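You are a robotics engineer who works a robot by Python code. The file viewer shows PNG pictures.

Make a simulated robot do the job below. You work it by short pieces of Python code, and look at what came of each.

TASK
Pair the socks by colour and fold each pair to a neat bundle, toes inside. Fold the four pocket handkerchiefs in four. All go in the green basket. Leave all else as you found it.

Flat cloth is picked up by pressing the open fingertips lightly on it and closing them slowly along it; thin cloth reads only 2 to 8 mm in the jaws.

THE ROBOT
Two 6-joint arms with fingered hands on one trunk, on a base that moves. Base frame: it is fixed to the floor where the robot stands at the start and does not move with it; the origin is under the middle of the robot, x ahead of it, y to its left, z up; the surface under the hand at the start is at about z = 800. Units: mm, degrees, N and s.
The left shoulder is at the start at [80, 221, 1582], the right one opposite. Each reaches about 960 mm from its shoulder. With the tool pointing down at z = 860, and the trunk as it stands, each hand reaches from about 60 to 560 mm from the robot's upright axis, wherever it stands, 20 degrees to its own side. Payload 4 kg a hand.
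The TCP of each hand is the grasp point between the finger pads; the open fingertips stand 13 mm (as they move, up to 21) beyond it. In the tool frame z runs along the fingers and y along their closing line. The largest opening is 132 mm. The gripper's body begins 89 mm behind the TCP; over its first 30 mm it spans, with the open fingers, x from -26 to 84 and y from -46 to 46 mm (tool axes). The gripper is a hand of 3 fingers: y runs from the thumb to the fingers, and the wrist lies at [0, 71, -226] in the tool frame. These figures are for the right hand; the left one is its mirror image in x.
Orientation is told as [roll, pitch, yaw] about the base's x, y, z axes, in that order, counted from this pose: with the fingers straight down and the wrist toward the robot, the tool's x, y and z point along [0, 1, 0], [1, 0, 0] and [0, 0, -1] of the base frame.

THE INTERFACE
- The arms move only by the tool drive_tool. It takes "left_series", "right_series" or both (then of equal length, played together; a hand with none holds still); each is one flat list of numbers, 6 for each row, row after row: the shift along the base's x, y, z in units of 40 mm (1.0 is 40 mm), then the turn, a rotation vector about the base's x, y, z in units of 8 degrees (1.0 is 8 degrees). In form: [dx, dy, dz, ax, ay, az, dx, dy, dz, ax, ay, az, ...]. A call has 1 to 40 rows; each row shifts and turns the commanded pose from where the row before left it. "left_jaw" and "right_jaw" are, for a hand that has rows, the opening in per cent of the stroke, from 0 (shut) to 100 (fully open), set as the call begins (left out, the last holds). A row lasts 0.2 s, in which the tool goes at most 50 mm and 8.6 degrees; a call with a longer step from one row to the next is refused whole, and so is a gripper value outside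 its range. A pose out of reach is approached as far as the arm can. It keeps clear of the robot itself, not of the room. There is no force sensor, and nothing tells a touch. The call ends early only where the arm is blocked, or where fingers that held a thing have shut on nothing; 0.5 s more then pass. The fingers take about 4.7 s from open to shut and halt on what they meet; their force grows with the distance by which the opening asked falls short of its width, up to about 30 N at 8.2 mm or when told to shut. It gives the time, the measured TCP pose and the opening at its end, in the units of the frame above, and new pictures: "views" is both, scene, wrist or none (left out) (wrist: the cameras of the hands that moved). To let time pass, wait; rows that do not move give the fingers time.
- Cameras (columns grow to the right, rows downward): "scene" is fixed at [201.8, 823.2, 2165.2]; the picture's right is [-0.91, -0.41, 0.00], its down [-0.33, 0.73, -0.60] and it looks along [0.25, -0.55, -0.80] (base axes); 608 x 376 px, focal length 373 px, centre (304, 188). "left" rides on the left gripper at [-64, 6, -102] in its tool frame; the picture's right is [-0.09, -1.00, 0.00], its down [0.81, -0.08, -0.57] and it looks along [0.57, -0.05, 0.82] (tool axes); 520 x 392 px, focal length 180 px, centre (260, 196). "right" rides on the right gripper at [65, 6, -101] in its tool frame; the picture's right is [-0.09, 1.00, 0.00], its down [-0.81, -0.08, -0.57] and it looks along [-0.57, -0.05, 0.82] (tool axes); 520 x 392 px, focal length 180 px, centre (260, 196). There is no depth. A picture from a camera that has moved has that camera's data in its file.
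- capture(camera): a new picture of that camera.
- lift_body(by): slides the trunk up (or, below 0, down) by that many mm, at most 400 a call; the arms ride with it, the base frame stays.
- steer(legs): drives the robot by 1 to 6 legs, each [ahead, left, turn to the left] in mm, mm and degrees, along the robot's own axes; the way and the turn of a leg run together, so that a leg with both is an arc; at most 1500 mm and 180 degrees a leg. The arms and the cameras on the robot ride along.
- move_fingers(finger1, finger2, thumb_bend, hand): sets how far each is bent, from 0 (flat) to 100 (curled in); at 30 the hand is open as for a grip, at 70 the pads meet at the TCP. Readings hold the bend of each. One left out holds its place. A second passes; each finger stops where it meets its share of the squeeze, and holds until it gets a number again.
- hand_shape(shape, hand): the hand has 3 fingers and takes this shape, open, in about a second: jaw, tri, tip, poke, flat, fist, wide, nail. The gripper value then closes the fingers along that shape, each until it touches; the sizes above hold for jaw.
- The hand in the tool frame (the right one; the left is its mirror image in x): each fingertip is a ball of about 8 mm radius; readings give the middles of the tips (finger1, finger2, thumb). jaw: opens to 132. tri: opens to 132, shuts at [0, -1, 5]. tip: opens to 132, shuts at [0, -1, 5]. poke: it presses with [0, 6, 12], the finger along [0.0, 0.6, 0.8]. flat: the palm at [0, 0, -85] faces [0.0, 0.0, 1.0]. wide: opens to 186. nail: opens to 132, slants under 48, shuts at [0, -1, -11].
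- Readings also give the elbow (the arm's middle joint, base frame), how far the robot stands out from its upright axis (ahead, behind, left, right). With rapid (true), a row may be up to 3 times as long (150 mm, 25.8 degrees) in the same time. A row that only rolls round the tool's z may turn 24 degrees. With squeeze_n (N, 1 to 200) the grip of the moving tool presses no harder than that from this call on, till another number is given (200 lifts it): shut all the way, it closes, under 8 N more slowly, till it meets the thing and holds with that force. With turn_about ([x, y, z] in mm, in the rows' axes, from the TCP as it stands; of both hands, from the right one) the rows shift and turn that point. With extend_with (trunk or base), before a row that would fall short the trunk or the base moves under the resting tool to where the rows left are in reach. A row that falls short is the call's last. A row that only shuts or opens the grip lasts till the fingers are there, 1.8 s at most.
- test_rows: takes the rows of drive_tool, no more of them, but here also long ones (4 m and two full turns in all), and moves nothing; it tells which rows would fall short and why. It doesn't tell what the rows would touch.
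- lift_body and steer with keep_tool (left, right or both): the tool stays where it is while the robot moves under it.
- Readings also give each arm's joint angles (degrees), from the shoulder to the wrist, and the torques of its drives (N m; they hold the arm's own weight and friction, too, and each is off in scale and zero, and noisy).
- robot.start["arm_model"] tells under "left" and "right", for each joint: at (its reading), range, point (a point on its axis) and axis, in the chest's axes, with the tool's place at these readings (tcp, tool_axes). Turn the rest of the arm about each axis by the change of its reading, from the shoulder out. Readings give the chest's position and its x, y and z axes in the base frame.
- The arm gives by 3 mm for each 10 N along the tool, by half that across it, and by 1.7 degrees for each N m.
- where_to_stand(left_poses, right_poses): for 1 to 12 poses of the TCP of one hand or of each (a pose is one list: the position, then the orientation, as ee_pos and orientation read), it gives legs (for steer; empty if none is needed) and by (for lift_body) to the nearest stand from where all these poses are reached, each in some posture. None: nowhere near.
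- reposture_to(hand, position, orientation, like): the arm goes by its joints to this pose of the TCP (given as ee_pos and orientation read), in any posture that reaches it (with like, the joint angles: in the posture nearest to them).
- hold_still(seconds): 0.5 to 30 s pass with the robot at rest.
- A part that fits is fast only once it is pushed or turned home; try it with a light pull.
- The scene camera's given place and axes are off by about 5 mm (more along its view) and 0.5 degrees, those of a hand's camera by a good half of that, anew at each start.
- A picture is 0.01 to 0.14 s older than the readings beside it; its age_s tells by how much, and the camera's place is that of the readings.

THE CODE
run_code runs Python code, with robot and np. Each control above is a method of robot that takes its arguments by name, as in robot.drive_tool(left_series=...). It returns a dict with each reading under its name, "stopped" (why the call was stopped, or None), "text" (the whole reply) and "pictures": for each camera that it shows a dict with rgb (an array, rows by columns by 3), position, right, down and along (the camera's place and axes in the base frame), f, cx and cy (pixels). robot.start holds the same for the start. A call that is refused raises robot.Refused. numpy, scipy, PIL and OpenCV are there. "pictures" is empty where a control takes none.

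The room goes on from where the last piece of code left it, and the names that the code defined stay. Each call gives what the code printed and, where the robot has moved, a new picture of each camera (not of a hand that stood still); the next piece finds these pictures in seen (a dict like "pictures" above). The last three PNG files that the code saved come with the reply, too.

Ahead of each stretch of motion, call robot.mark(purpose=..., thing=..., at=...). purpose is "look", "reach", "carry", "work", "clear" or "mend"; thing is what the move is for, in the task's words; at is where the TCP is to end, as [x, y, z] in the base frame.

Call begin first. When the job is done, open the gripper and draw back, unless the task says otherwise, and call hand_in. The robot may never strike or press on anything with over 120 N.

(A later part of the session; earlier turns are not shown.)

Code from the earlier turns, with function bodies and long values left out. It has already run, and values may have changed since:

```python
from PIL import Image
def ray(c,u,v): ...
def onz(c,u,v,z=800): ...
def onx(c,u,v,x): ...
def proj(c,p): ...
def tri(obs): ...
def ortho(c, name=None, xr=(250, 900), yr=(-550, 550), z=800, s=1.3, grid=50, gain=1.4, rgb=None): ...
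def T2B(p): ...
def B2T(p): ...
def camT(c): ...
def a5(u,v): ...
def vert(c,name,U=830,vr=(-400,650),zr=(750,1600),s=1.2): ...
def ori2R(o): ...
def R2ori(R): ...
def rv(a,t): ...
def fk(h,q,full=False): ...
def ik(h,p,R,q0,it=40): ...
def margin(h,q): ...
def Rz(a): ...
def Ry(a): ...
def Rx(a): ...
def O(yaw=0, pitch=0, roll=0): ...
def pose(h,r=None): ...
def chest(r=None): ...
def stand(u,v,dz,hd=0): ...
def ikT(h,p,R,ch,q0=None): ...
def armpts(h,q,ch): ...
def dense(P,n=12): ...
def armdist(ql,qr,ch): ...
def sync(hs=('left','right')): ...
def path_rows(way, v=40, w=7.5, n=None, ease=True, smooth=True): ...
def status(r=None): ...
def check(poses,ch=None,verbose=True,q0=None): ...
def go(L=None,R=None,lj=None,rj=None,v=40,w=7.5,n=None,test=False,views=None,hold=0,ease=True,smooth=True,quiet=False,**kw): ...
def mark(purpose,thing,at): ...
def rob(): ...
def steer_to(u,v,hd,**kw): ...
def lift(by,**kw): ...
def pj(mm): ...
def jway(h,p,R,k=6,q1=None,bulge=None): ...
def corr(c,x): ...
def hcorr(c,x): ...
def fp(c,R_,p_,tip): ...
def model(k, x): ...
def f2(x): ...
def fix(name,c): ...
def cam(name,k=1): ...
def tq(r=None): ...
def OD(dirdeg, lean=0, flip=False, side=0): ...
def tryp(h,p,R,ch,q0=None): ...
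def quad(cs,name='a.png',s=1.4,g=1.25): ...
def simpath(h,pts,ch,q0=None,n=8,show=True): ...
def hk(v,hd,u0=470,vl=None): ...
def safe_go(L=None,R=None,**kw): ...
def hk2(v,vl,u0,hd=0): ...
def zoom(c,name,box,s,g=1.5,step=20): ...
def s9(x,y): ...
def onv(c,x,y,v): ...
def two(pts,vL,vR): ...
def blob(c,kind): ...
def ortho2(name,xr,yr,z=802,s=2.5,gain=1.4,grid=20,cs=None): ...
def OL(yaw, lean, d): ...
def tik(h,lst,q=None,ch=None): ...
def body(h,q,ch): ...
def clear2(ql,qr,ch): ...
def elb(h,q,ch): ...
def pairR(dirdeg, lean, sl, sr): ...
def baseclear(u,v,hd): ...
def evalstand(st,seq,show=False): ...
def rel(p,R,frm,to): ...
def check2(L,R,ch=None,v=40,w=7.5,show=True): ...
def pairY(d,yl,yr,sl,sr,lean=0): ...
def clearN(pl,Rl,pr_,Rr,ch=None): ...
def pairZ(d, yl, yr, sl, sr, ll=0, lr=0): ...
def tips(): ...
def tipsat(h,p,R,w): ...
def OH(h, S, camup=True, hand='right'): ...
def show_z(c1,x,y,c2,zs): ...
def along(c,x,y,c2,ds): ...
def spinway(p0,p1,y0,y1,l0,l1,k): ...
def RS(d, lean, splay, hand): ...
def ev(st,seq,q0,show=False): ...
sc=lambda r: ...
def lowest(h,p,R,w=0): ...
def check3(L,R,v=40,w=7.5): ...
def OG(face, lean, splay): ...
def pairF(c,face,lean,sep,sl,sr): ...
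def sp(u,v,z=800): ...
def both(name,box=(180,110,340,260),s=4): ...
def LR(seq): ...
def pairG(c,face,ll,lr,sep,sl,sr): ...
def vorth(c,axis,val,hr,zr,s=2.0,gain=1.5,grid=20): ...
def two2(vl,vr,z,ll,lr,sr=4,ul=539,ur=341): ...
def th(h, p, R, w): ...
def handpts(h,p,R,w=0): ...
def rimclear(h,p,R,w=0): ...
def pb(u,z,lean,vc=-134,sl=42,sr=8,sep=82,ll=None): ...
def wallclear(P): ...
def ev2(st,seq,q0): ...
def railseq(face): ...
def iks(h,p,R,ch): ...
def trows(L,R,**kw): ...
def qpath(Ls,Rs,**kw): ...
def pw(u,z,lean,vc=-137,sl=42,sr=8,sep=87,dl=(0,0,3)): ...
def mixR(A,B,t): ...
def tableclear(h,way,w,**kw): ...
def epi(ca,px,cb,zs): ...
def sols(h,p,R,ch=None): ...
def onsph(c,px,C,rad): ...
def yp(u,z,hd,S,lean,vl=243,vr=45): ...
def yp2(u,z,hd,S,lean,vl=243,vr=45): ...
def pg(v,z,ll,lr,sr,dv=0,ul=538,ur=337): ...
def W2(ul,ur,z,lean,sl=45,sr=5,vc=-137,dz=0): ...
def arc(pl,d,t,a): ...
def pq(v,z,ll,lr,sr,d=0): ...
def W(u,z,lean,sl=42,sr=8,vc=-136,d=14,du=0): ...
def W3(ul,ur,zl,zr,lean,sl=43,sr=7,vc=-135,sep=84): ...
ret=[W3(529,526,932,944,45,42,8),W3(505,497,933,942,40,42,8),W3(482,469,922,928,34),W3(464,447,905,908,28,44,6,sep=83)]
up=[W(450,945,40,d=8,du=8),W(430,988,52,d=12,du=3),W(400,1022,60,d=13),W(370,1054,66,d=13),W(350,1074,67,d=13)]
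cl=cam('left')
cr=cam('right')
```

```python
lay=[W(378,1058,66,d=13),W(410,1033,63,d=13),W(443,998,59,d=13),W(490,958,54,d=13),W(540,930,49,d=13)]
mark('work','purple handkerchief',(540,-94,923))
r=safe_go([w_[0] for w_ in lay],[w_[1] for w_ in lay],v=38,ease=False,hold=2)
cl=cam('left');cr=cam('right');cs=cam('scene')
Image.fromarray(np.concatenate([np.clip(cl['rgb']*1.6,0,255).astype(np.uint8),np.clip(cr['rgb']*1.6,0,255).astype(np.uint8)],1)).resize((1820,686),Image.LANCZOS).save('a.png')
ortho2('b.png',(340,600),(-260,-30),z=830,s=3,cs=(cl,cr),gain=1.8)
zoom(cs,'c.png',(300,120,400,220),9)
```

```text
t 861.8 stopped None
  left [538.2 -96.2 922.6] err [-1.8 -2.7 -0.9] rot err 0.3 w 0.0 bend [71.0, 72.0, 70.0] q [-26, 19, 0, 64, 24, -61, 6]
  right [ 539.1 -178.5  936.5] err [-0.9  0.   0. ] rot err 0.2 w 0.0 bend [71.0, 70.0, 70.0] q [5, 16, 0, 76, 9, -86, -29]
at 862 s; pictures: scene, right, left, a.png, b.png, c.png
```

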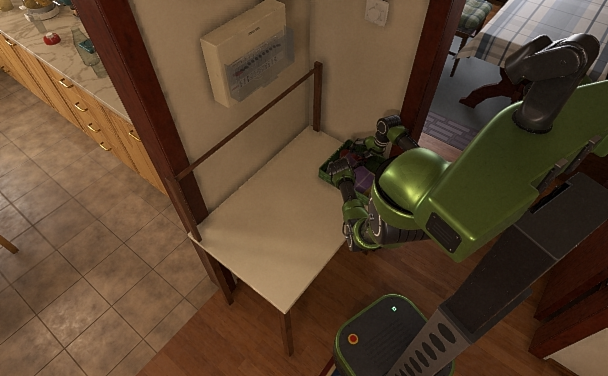

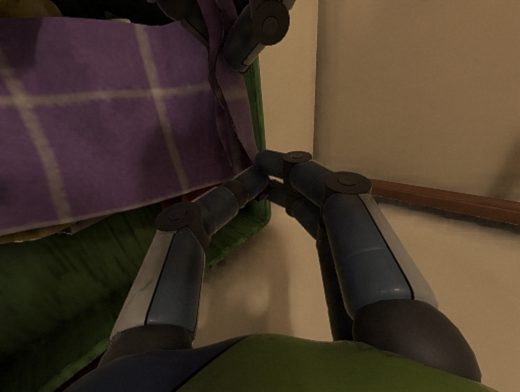

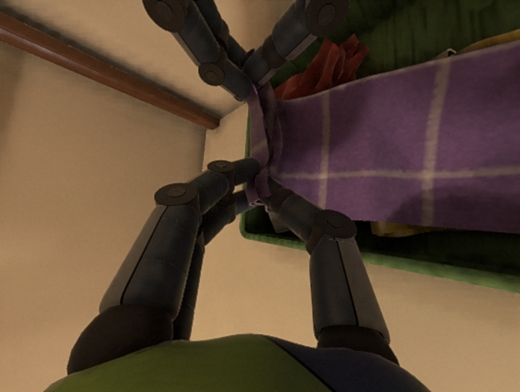

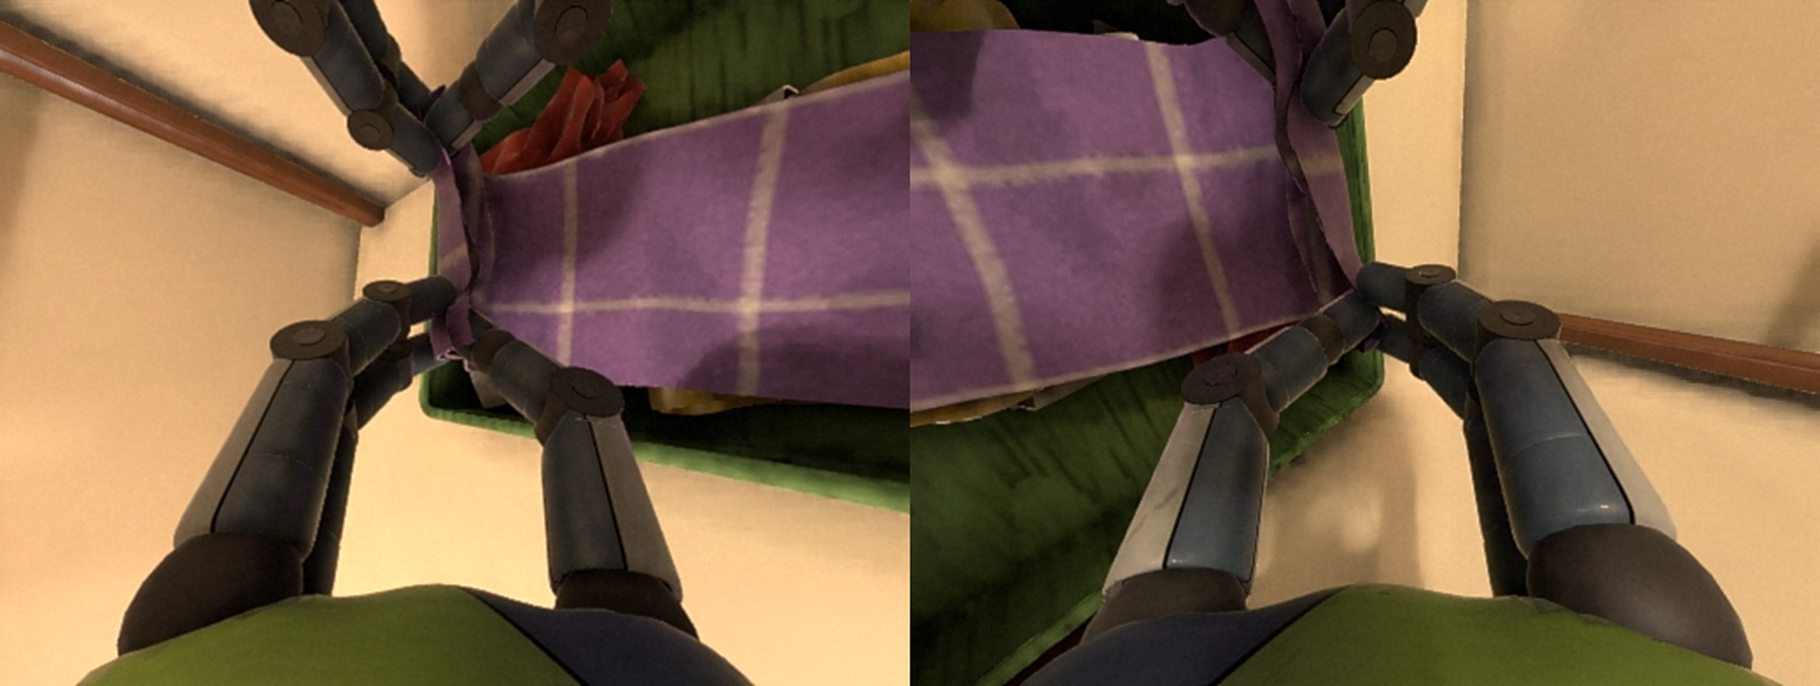

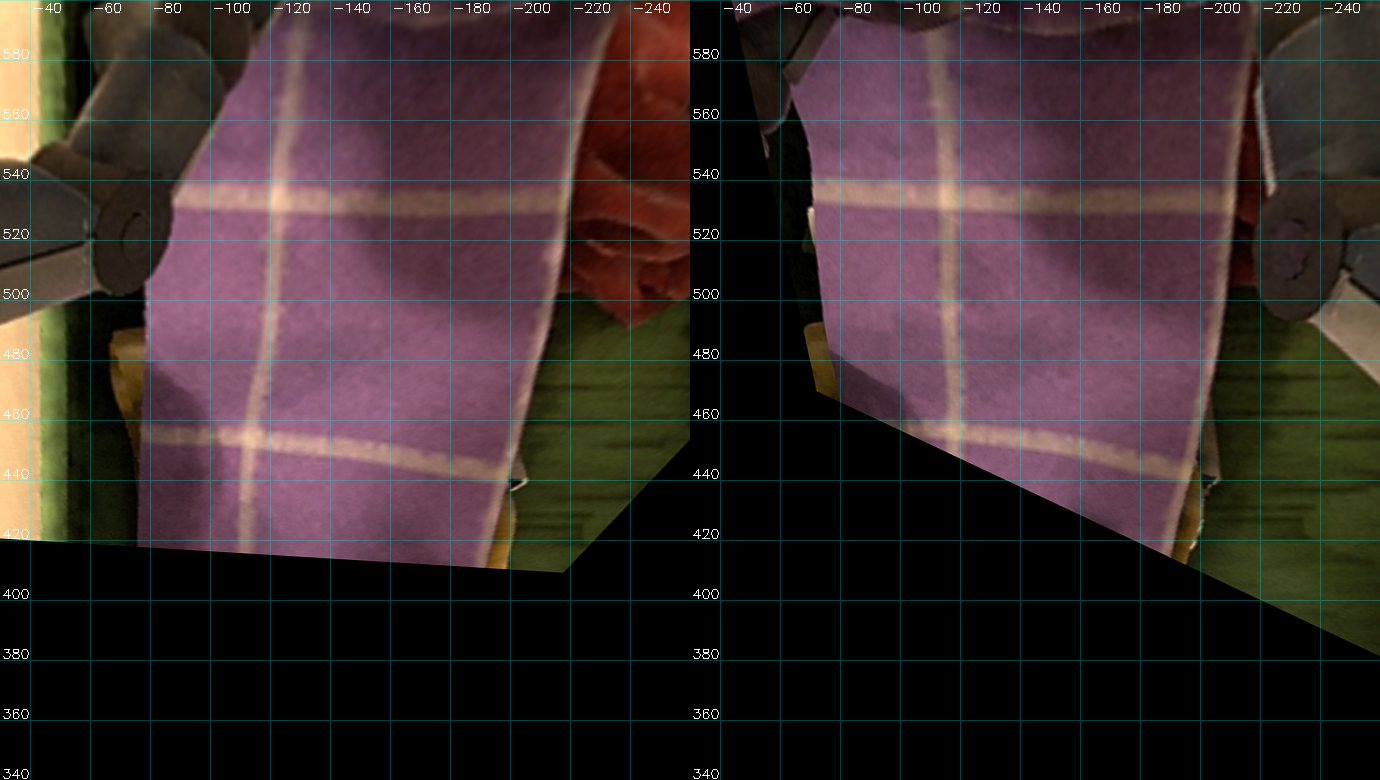

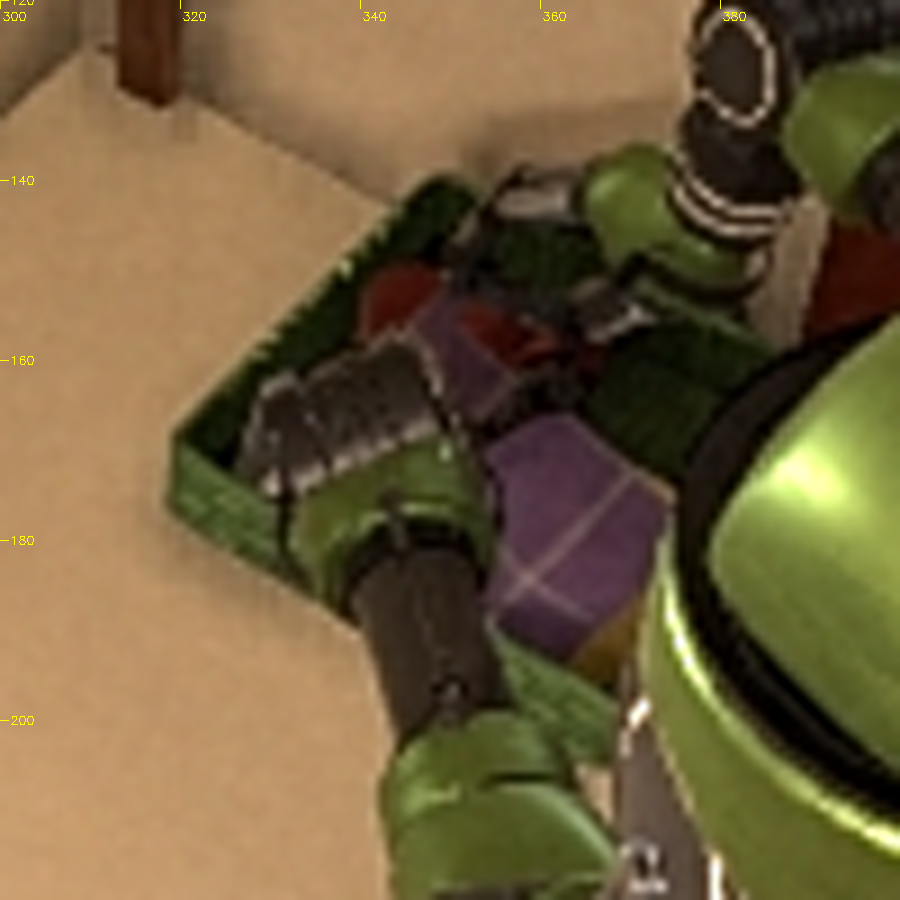

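```python
ret=[W3(520,513,932,942,42,42,8),W3(497,484,922,928,35),W3(478,461,905,908,29,44,6,sep=83)]
r=safe_go([w_[0] for w_ in ret],[w_[1] for w_ in ret],v=18,hold=2)
cl=cam('left');cr=cam('right');cs=cam('scene')
Image.fromarray(np.concatenate([np.clip(cl['rgb']*1.6,0,255).astype(np.uint8),np.clip(cr['rgb']*1.6,0,255).astype(np.uint8)],1)).resize((1820,686),Image.LANCZOS).save('a.png')
ortho2('b.png',(340,600),(-260,-30),z=832,s=3,cs=(cl,cr),gain=1.8)
```

```text
t 863.8 stopped None
  left [476.5 -96.1 903.4] err [-1.5 -2.6 -1.6] rot err 0.2 w 0.0 bend [71.0, 72.0, 70.0] q [-26, 19, 0, 63, 38, -74, 9]
  right [ 461.  -176.9  907. ] err [ 0.  -0.4 -1. ] rot err 0.3 w 0.0 bend [71.0, 70.0, 70.0] q [4, 15, 0, 78, 0, -105, -25]
at 864 s; pictures: scene, right, left, a.png, b.png
```

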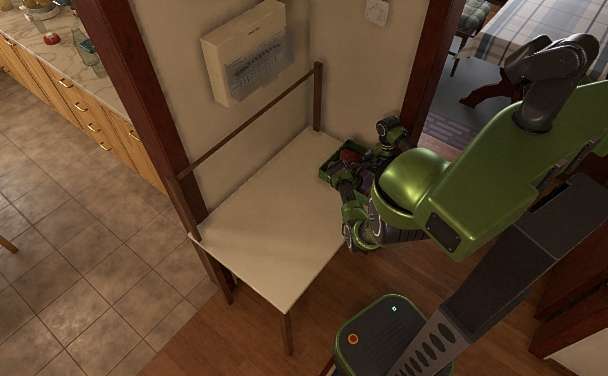

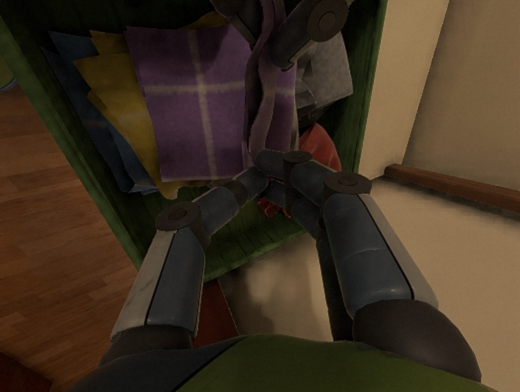

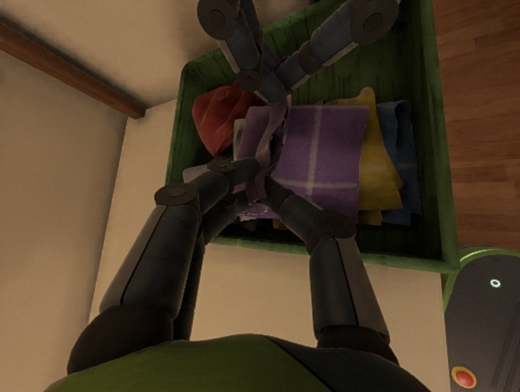

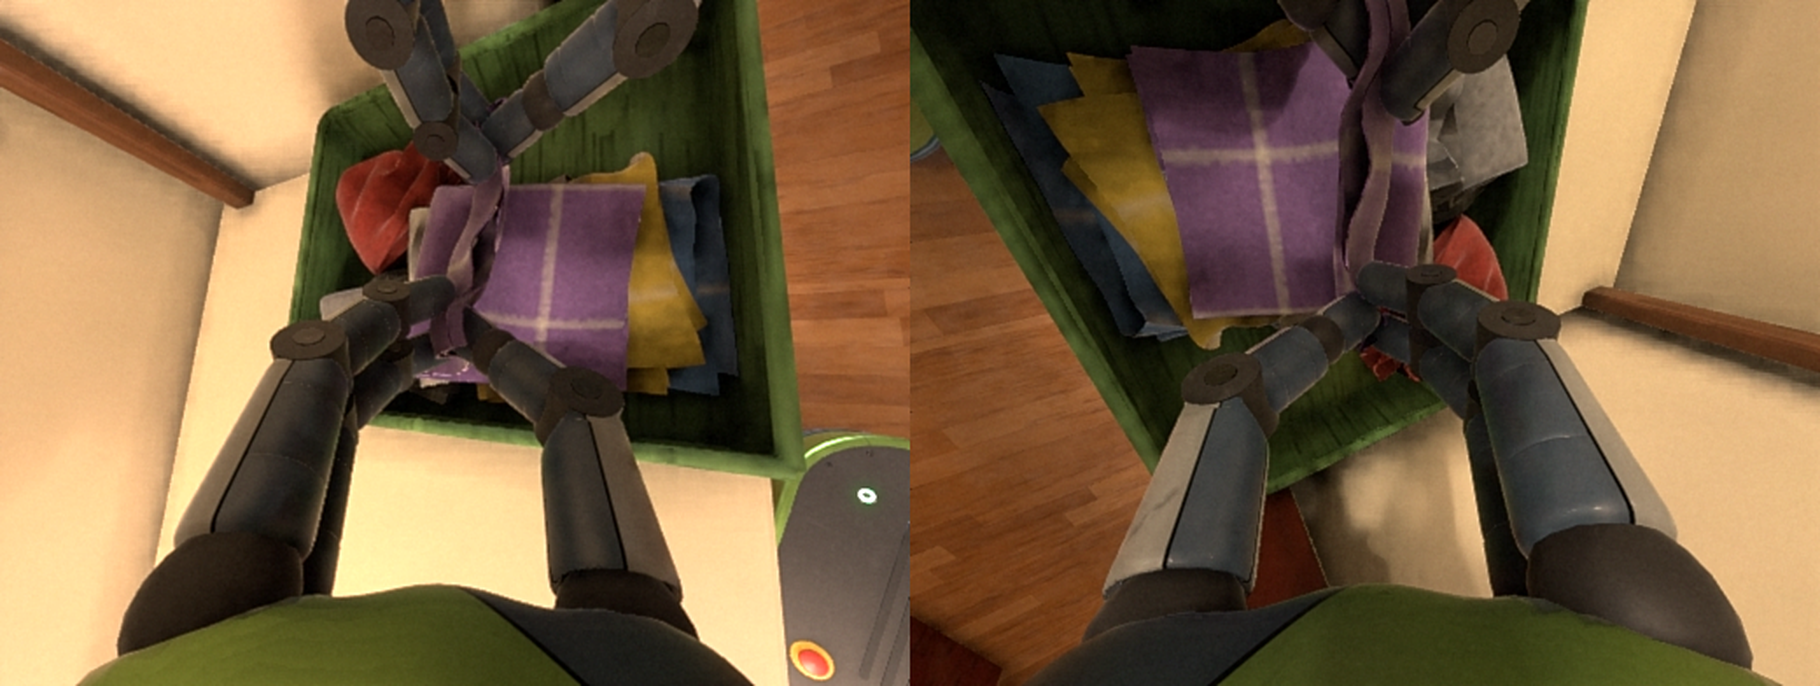

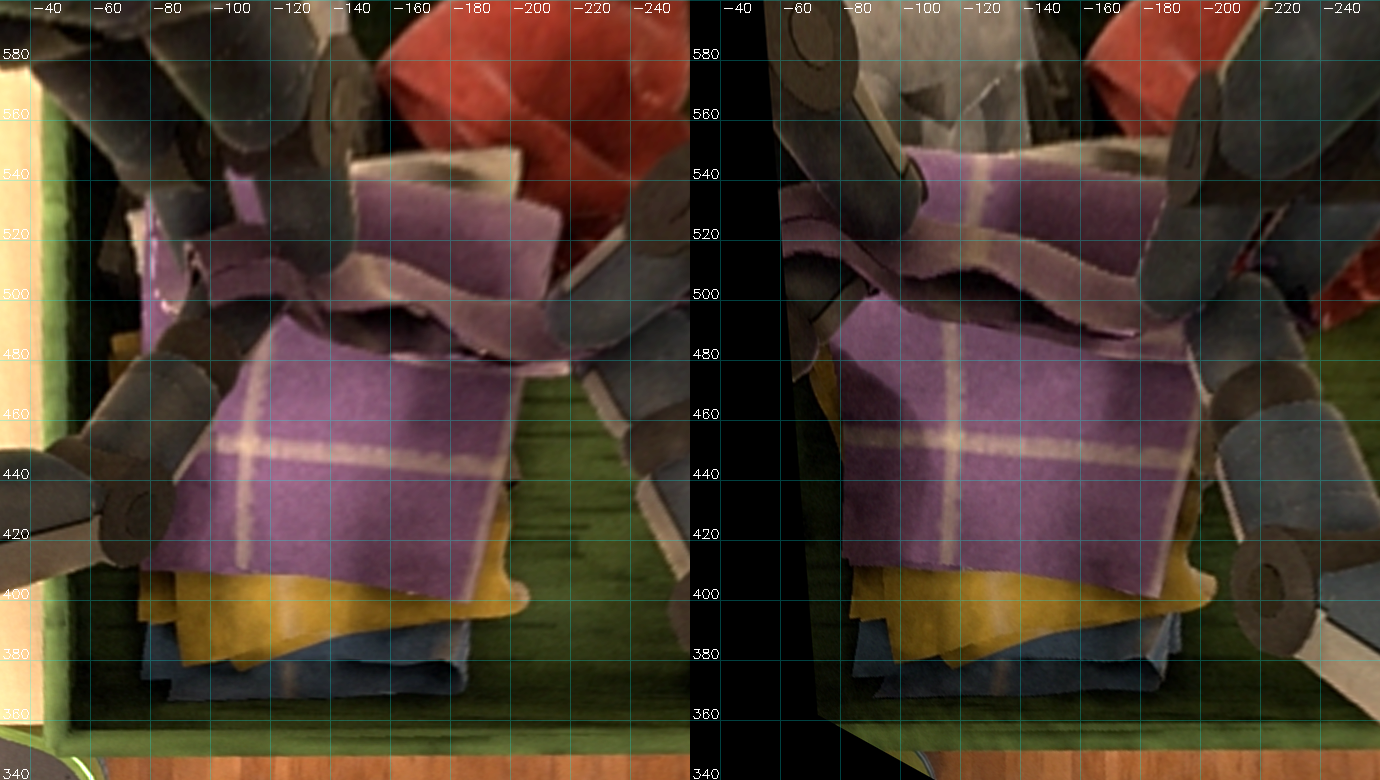

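```python
fin=[W3(469,447,889,892,25,45,5,vc=-133,sep=82),W3(461,437,874,878,22,45,5,vc=-131,sep=81)]
for a,b in fin: print(rimclear('left',a[0],a[1],22),rimclear('right',b[0],b[1],22))
r=safe_go([w_[0] for w_ in fin],[w_[1] for w_ in fin],v=12,hold=2)
cl=cam('left');cr=cam('right')
Image.fromarray(np.concatenate([np.clip(cl['rgb']*1.6,0,255).astype(np.uint8),np.clip(cr['rgb']*1.6,0,255).astype(np.uint8)],1)).resize((1820,686),Image.LANCZOS).save('a.png')
ortho2('b.png',(340,600),(-260,-30),z=838,s=3,cs=(cl,cr),gain=1.8)
```

```text
(37, 21, 174) (35, 103, 31)
(23, 10, 175) (20, 97, 34)
t 865.4 stopped None
  left [459.6 -93.1 872.7] err [-1.4 -2.6 -1.3] rot err 0.1 w 0.0 bend [71.0, 72.0, 70.0] q [-24, 21, 0, 54, 44, -74, 6]
  right [ 437.7 -171.7  877.7] err [ 0.7 -0.2 -0.3] rot err 0.4 w 0.0 bend [71.0, 70.0, 70.0] q [3, 16, 0, 73, -3, -106, -24]
at 865 s; pictures: scene, right, left, a.png, b.png
```

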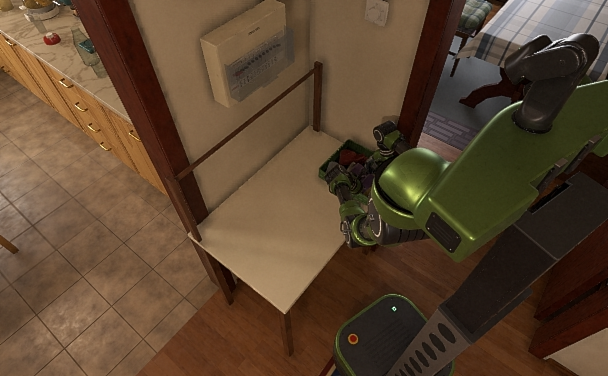

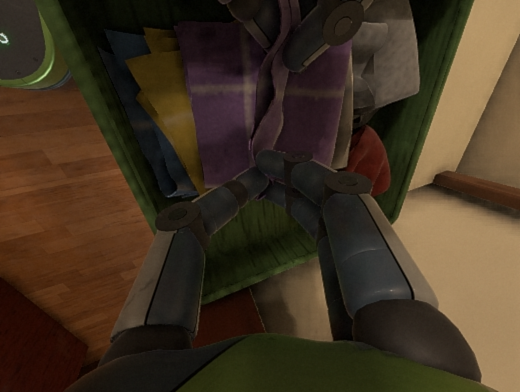

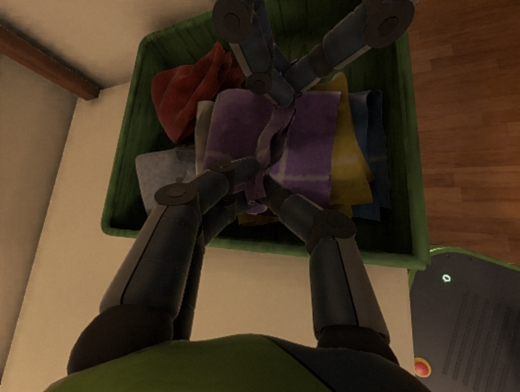

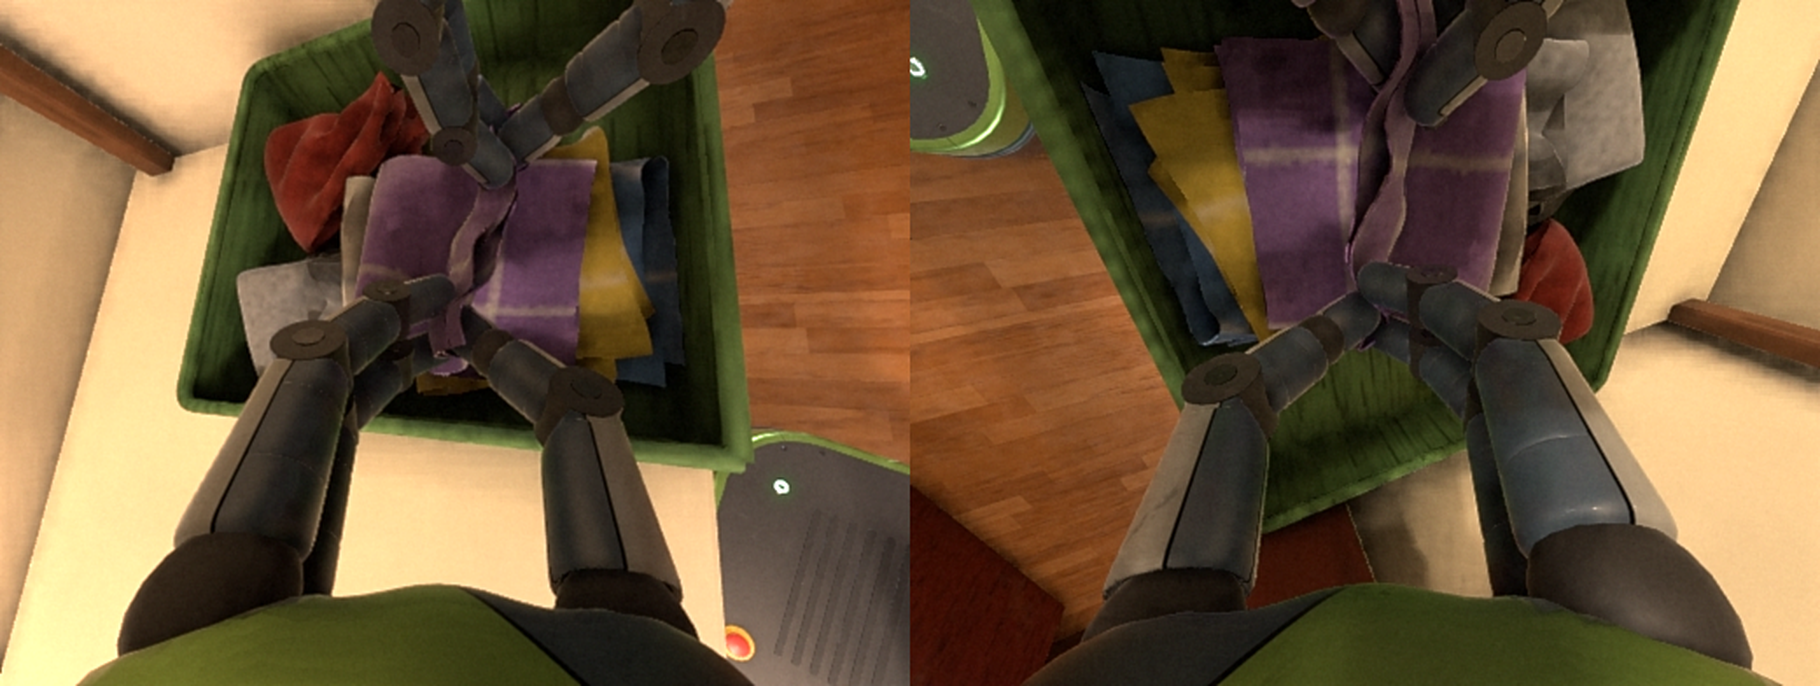

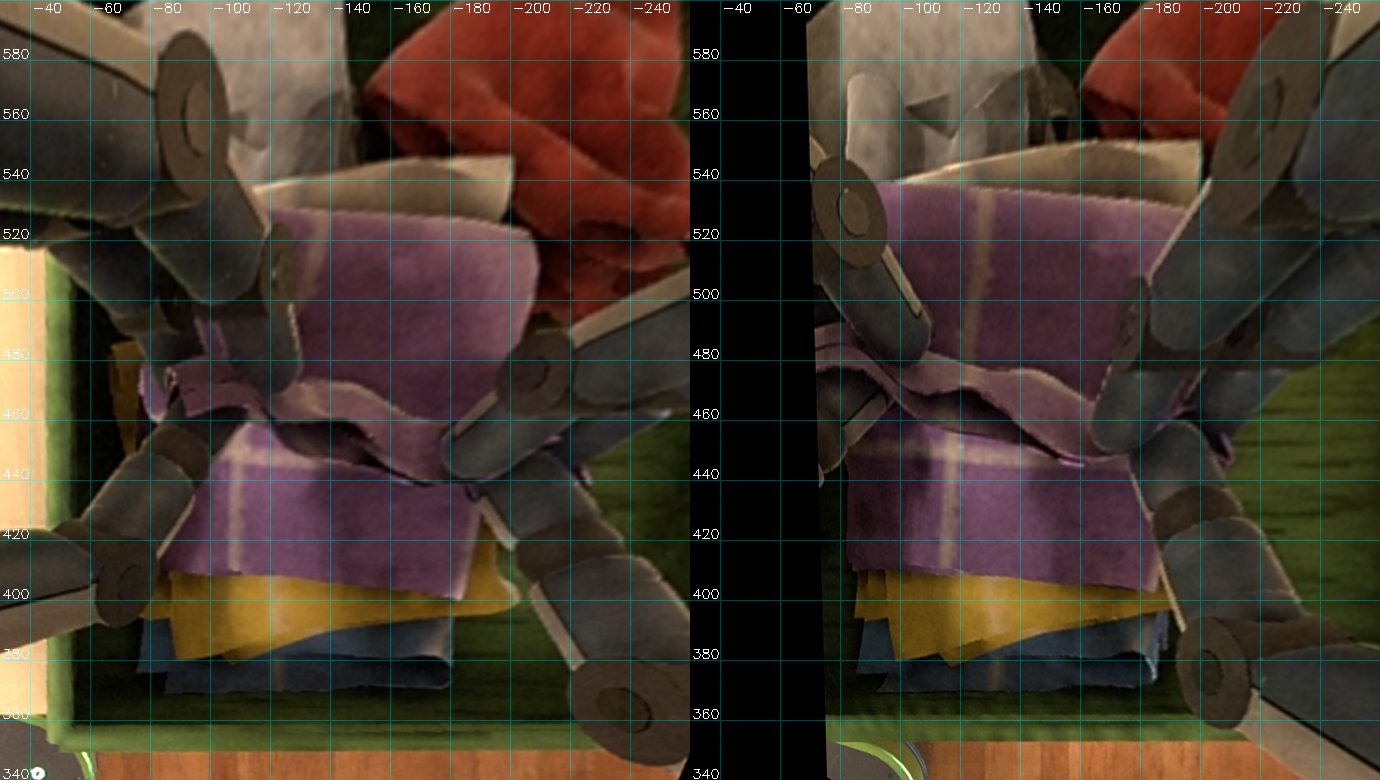

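```python
w1=W3(451,427,873,877,21,45,5,vc=-131,sep=81)
r=safe_go([w1[0]],[w1[1]],n=2,quiet=True)
mark('clear','purple handkerchief',(410,-88,955))
w2=W3(443,420,873,877,20,45,5,vc=-131,sep=81)
r=go([w2[0]],[w2[1]],lj=16,rj=16,n=4,hold=1,ease=False,quiet=True)
a=((414,-90,875),OG(0,18,-45));b=((402,-178,878),OG(0,17,5))
print(rimclear('left',*a,24),rimclear('right',*b,24))
r=safe_go([a],[b],n=5,hold=2)
cl=cam('left');cr=cam('right')
Image.fromarray(np.concatenate([np.clip(cl['rgb']*1.6,0,255).astype(np.uint8),np.clip(cr['rgb']*1.6,0,255).astype(np.uint8)],1)).resize((1820,686),Image.LANCZOS).save('a.png')
both('c.png',(150,20,380,260),4)
```

```text
(6, 14, 176) (8, 103, 27)
t 870.0 stopped None
  left [413.6 -91.9 875.1] err [-0.4 -1.9  0.1] rot err 0.4 w 22.0 bend [64.0, 63.0, 64.0] q [-27, 16, 0, 62, 46, -77, 11]
  right [ 401.1 -179.6  877.3] err [-0.9 -1.6 -0.7] rot err 0.2 w 23.2 bend [64.0, 64.0, 63.0] q [4, 14, 0, 76, -6, -112, -26]
at 870 s; pictures: scene, right, left, a.png, c.png
```

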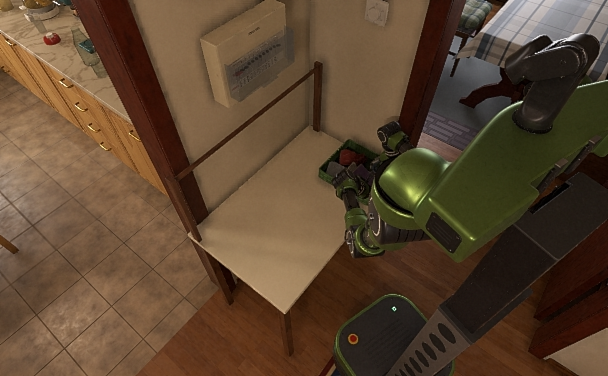

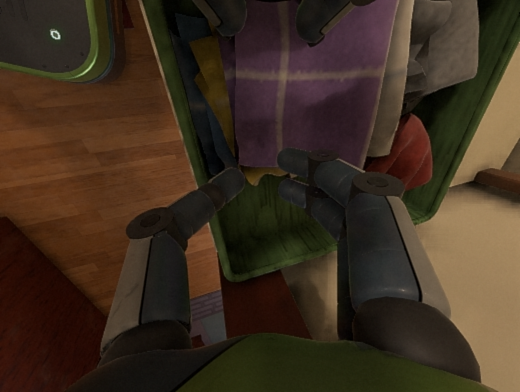

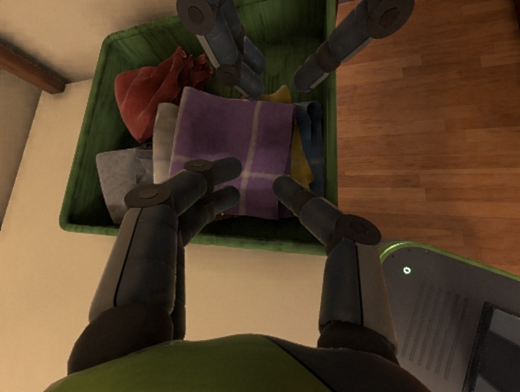

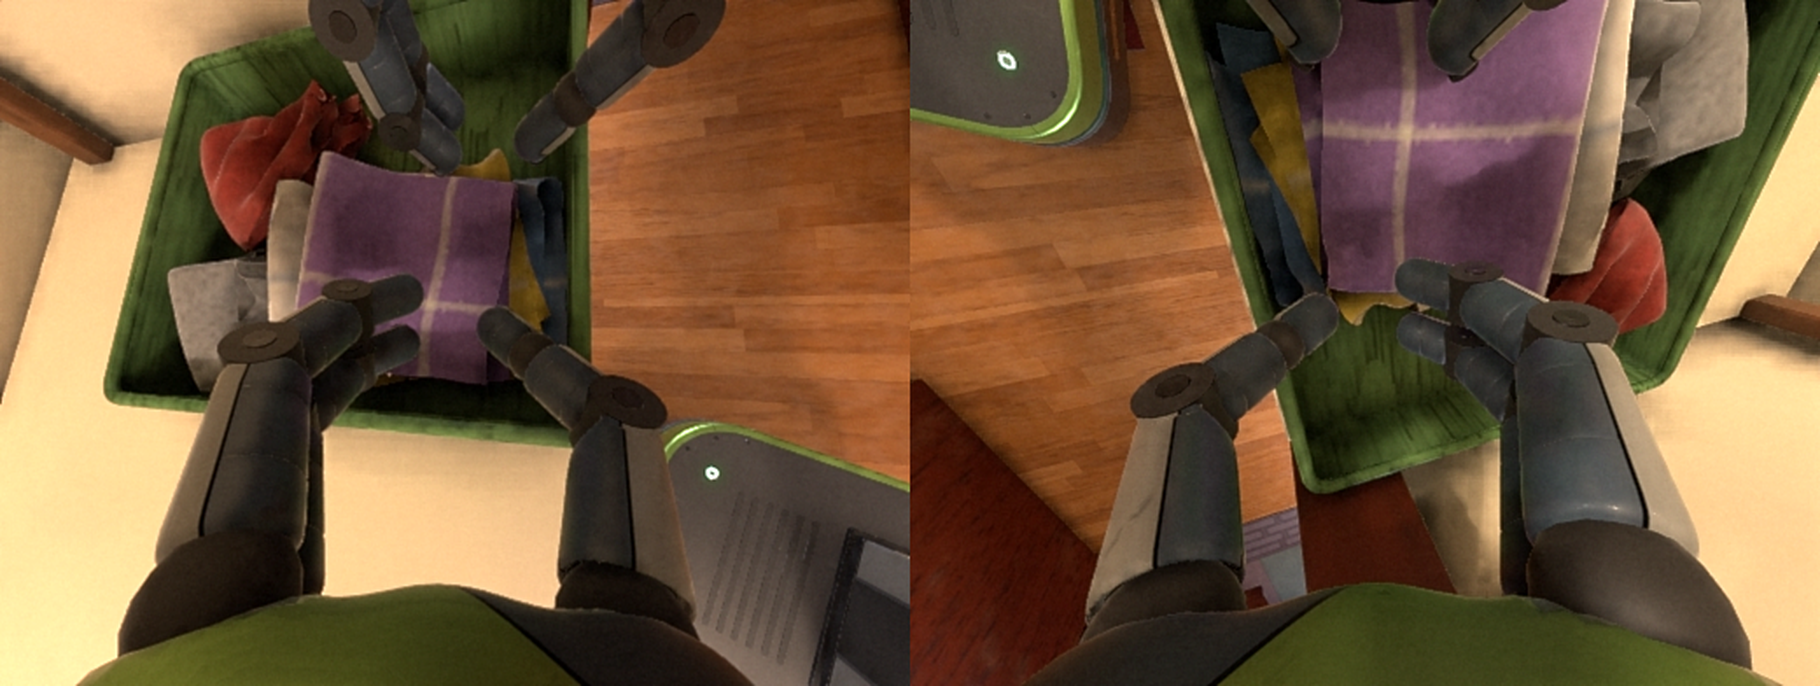

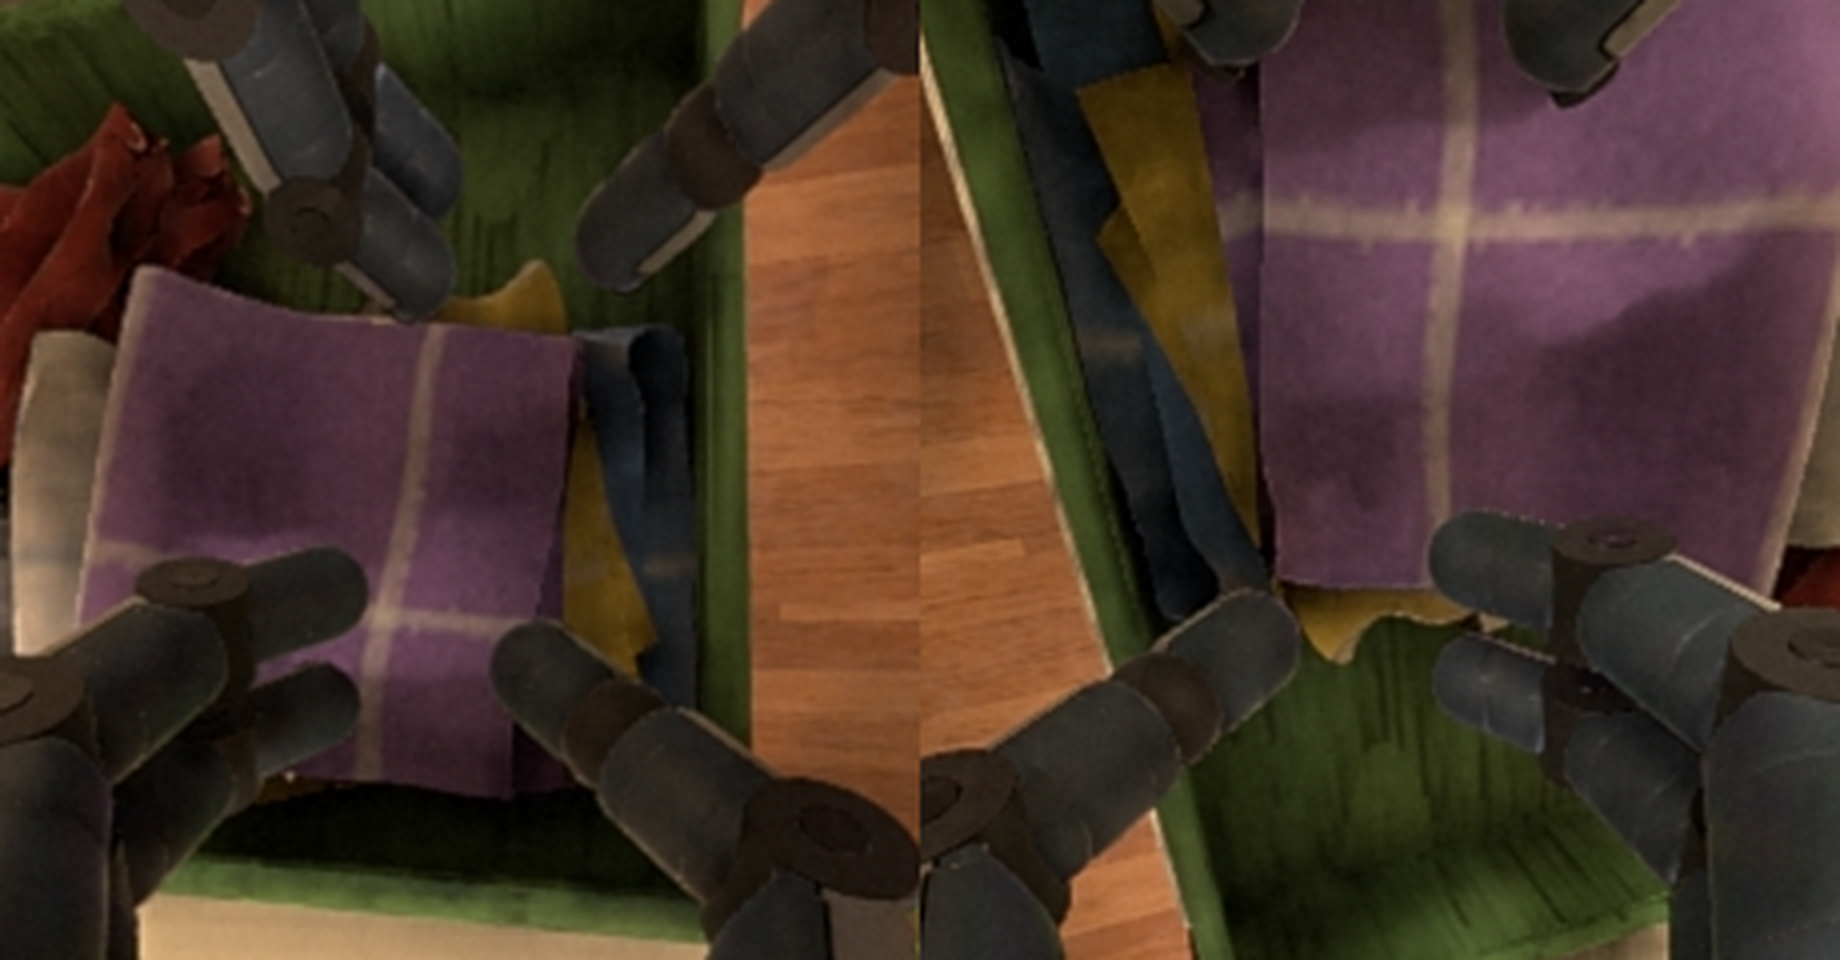

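```python
L=[((410,-88,905),OG(0,21,-45)),((420,-55,985),OG(0,36,-40))];R=[((401,-180,905),OG(0,21,5)),((420,-180,985),OG(0,38,6))]
r=safe_go(L,R,v=26,hold=1)
cl=cam('left',3);cr=cam('right',3);cs=cam('scene',3)
zoom(cl,'a.png',(130,30,380,250),5,1.8)
zoom(cr,'b.png',(100,10,380,250),5,2.0)
ortho2('c.png',(340,660),(-300,-30),z=838,s=2.6,cs=(cl,cr),gain=1.8)
```

```text
t 872.0 stopped None
  left [419.4 -56.5 986.1] err [-0.6 -1.5  1.1] rot err 0.2 w 22.0 bend [64.0, 63.0, 64.0] q [-31, 4, 0, 96, 27, -84, 25]
  right [ 419.2 -181.8  984.7] err [-0.8 -1.8 -0.3] rot err 0.2 w 23.2 bend [64.0, 64.0, 63.0] q [8, 5, 0, 102, 3, -111, -29]
at 872 s; pictures: scene, right, left, a.png, b.png, c.png
```

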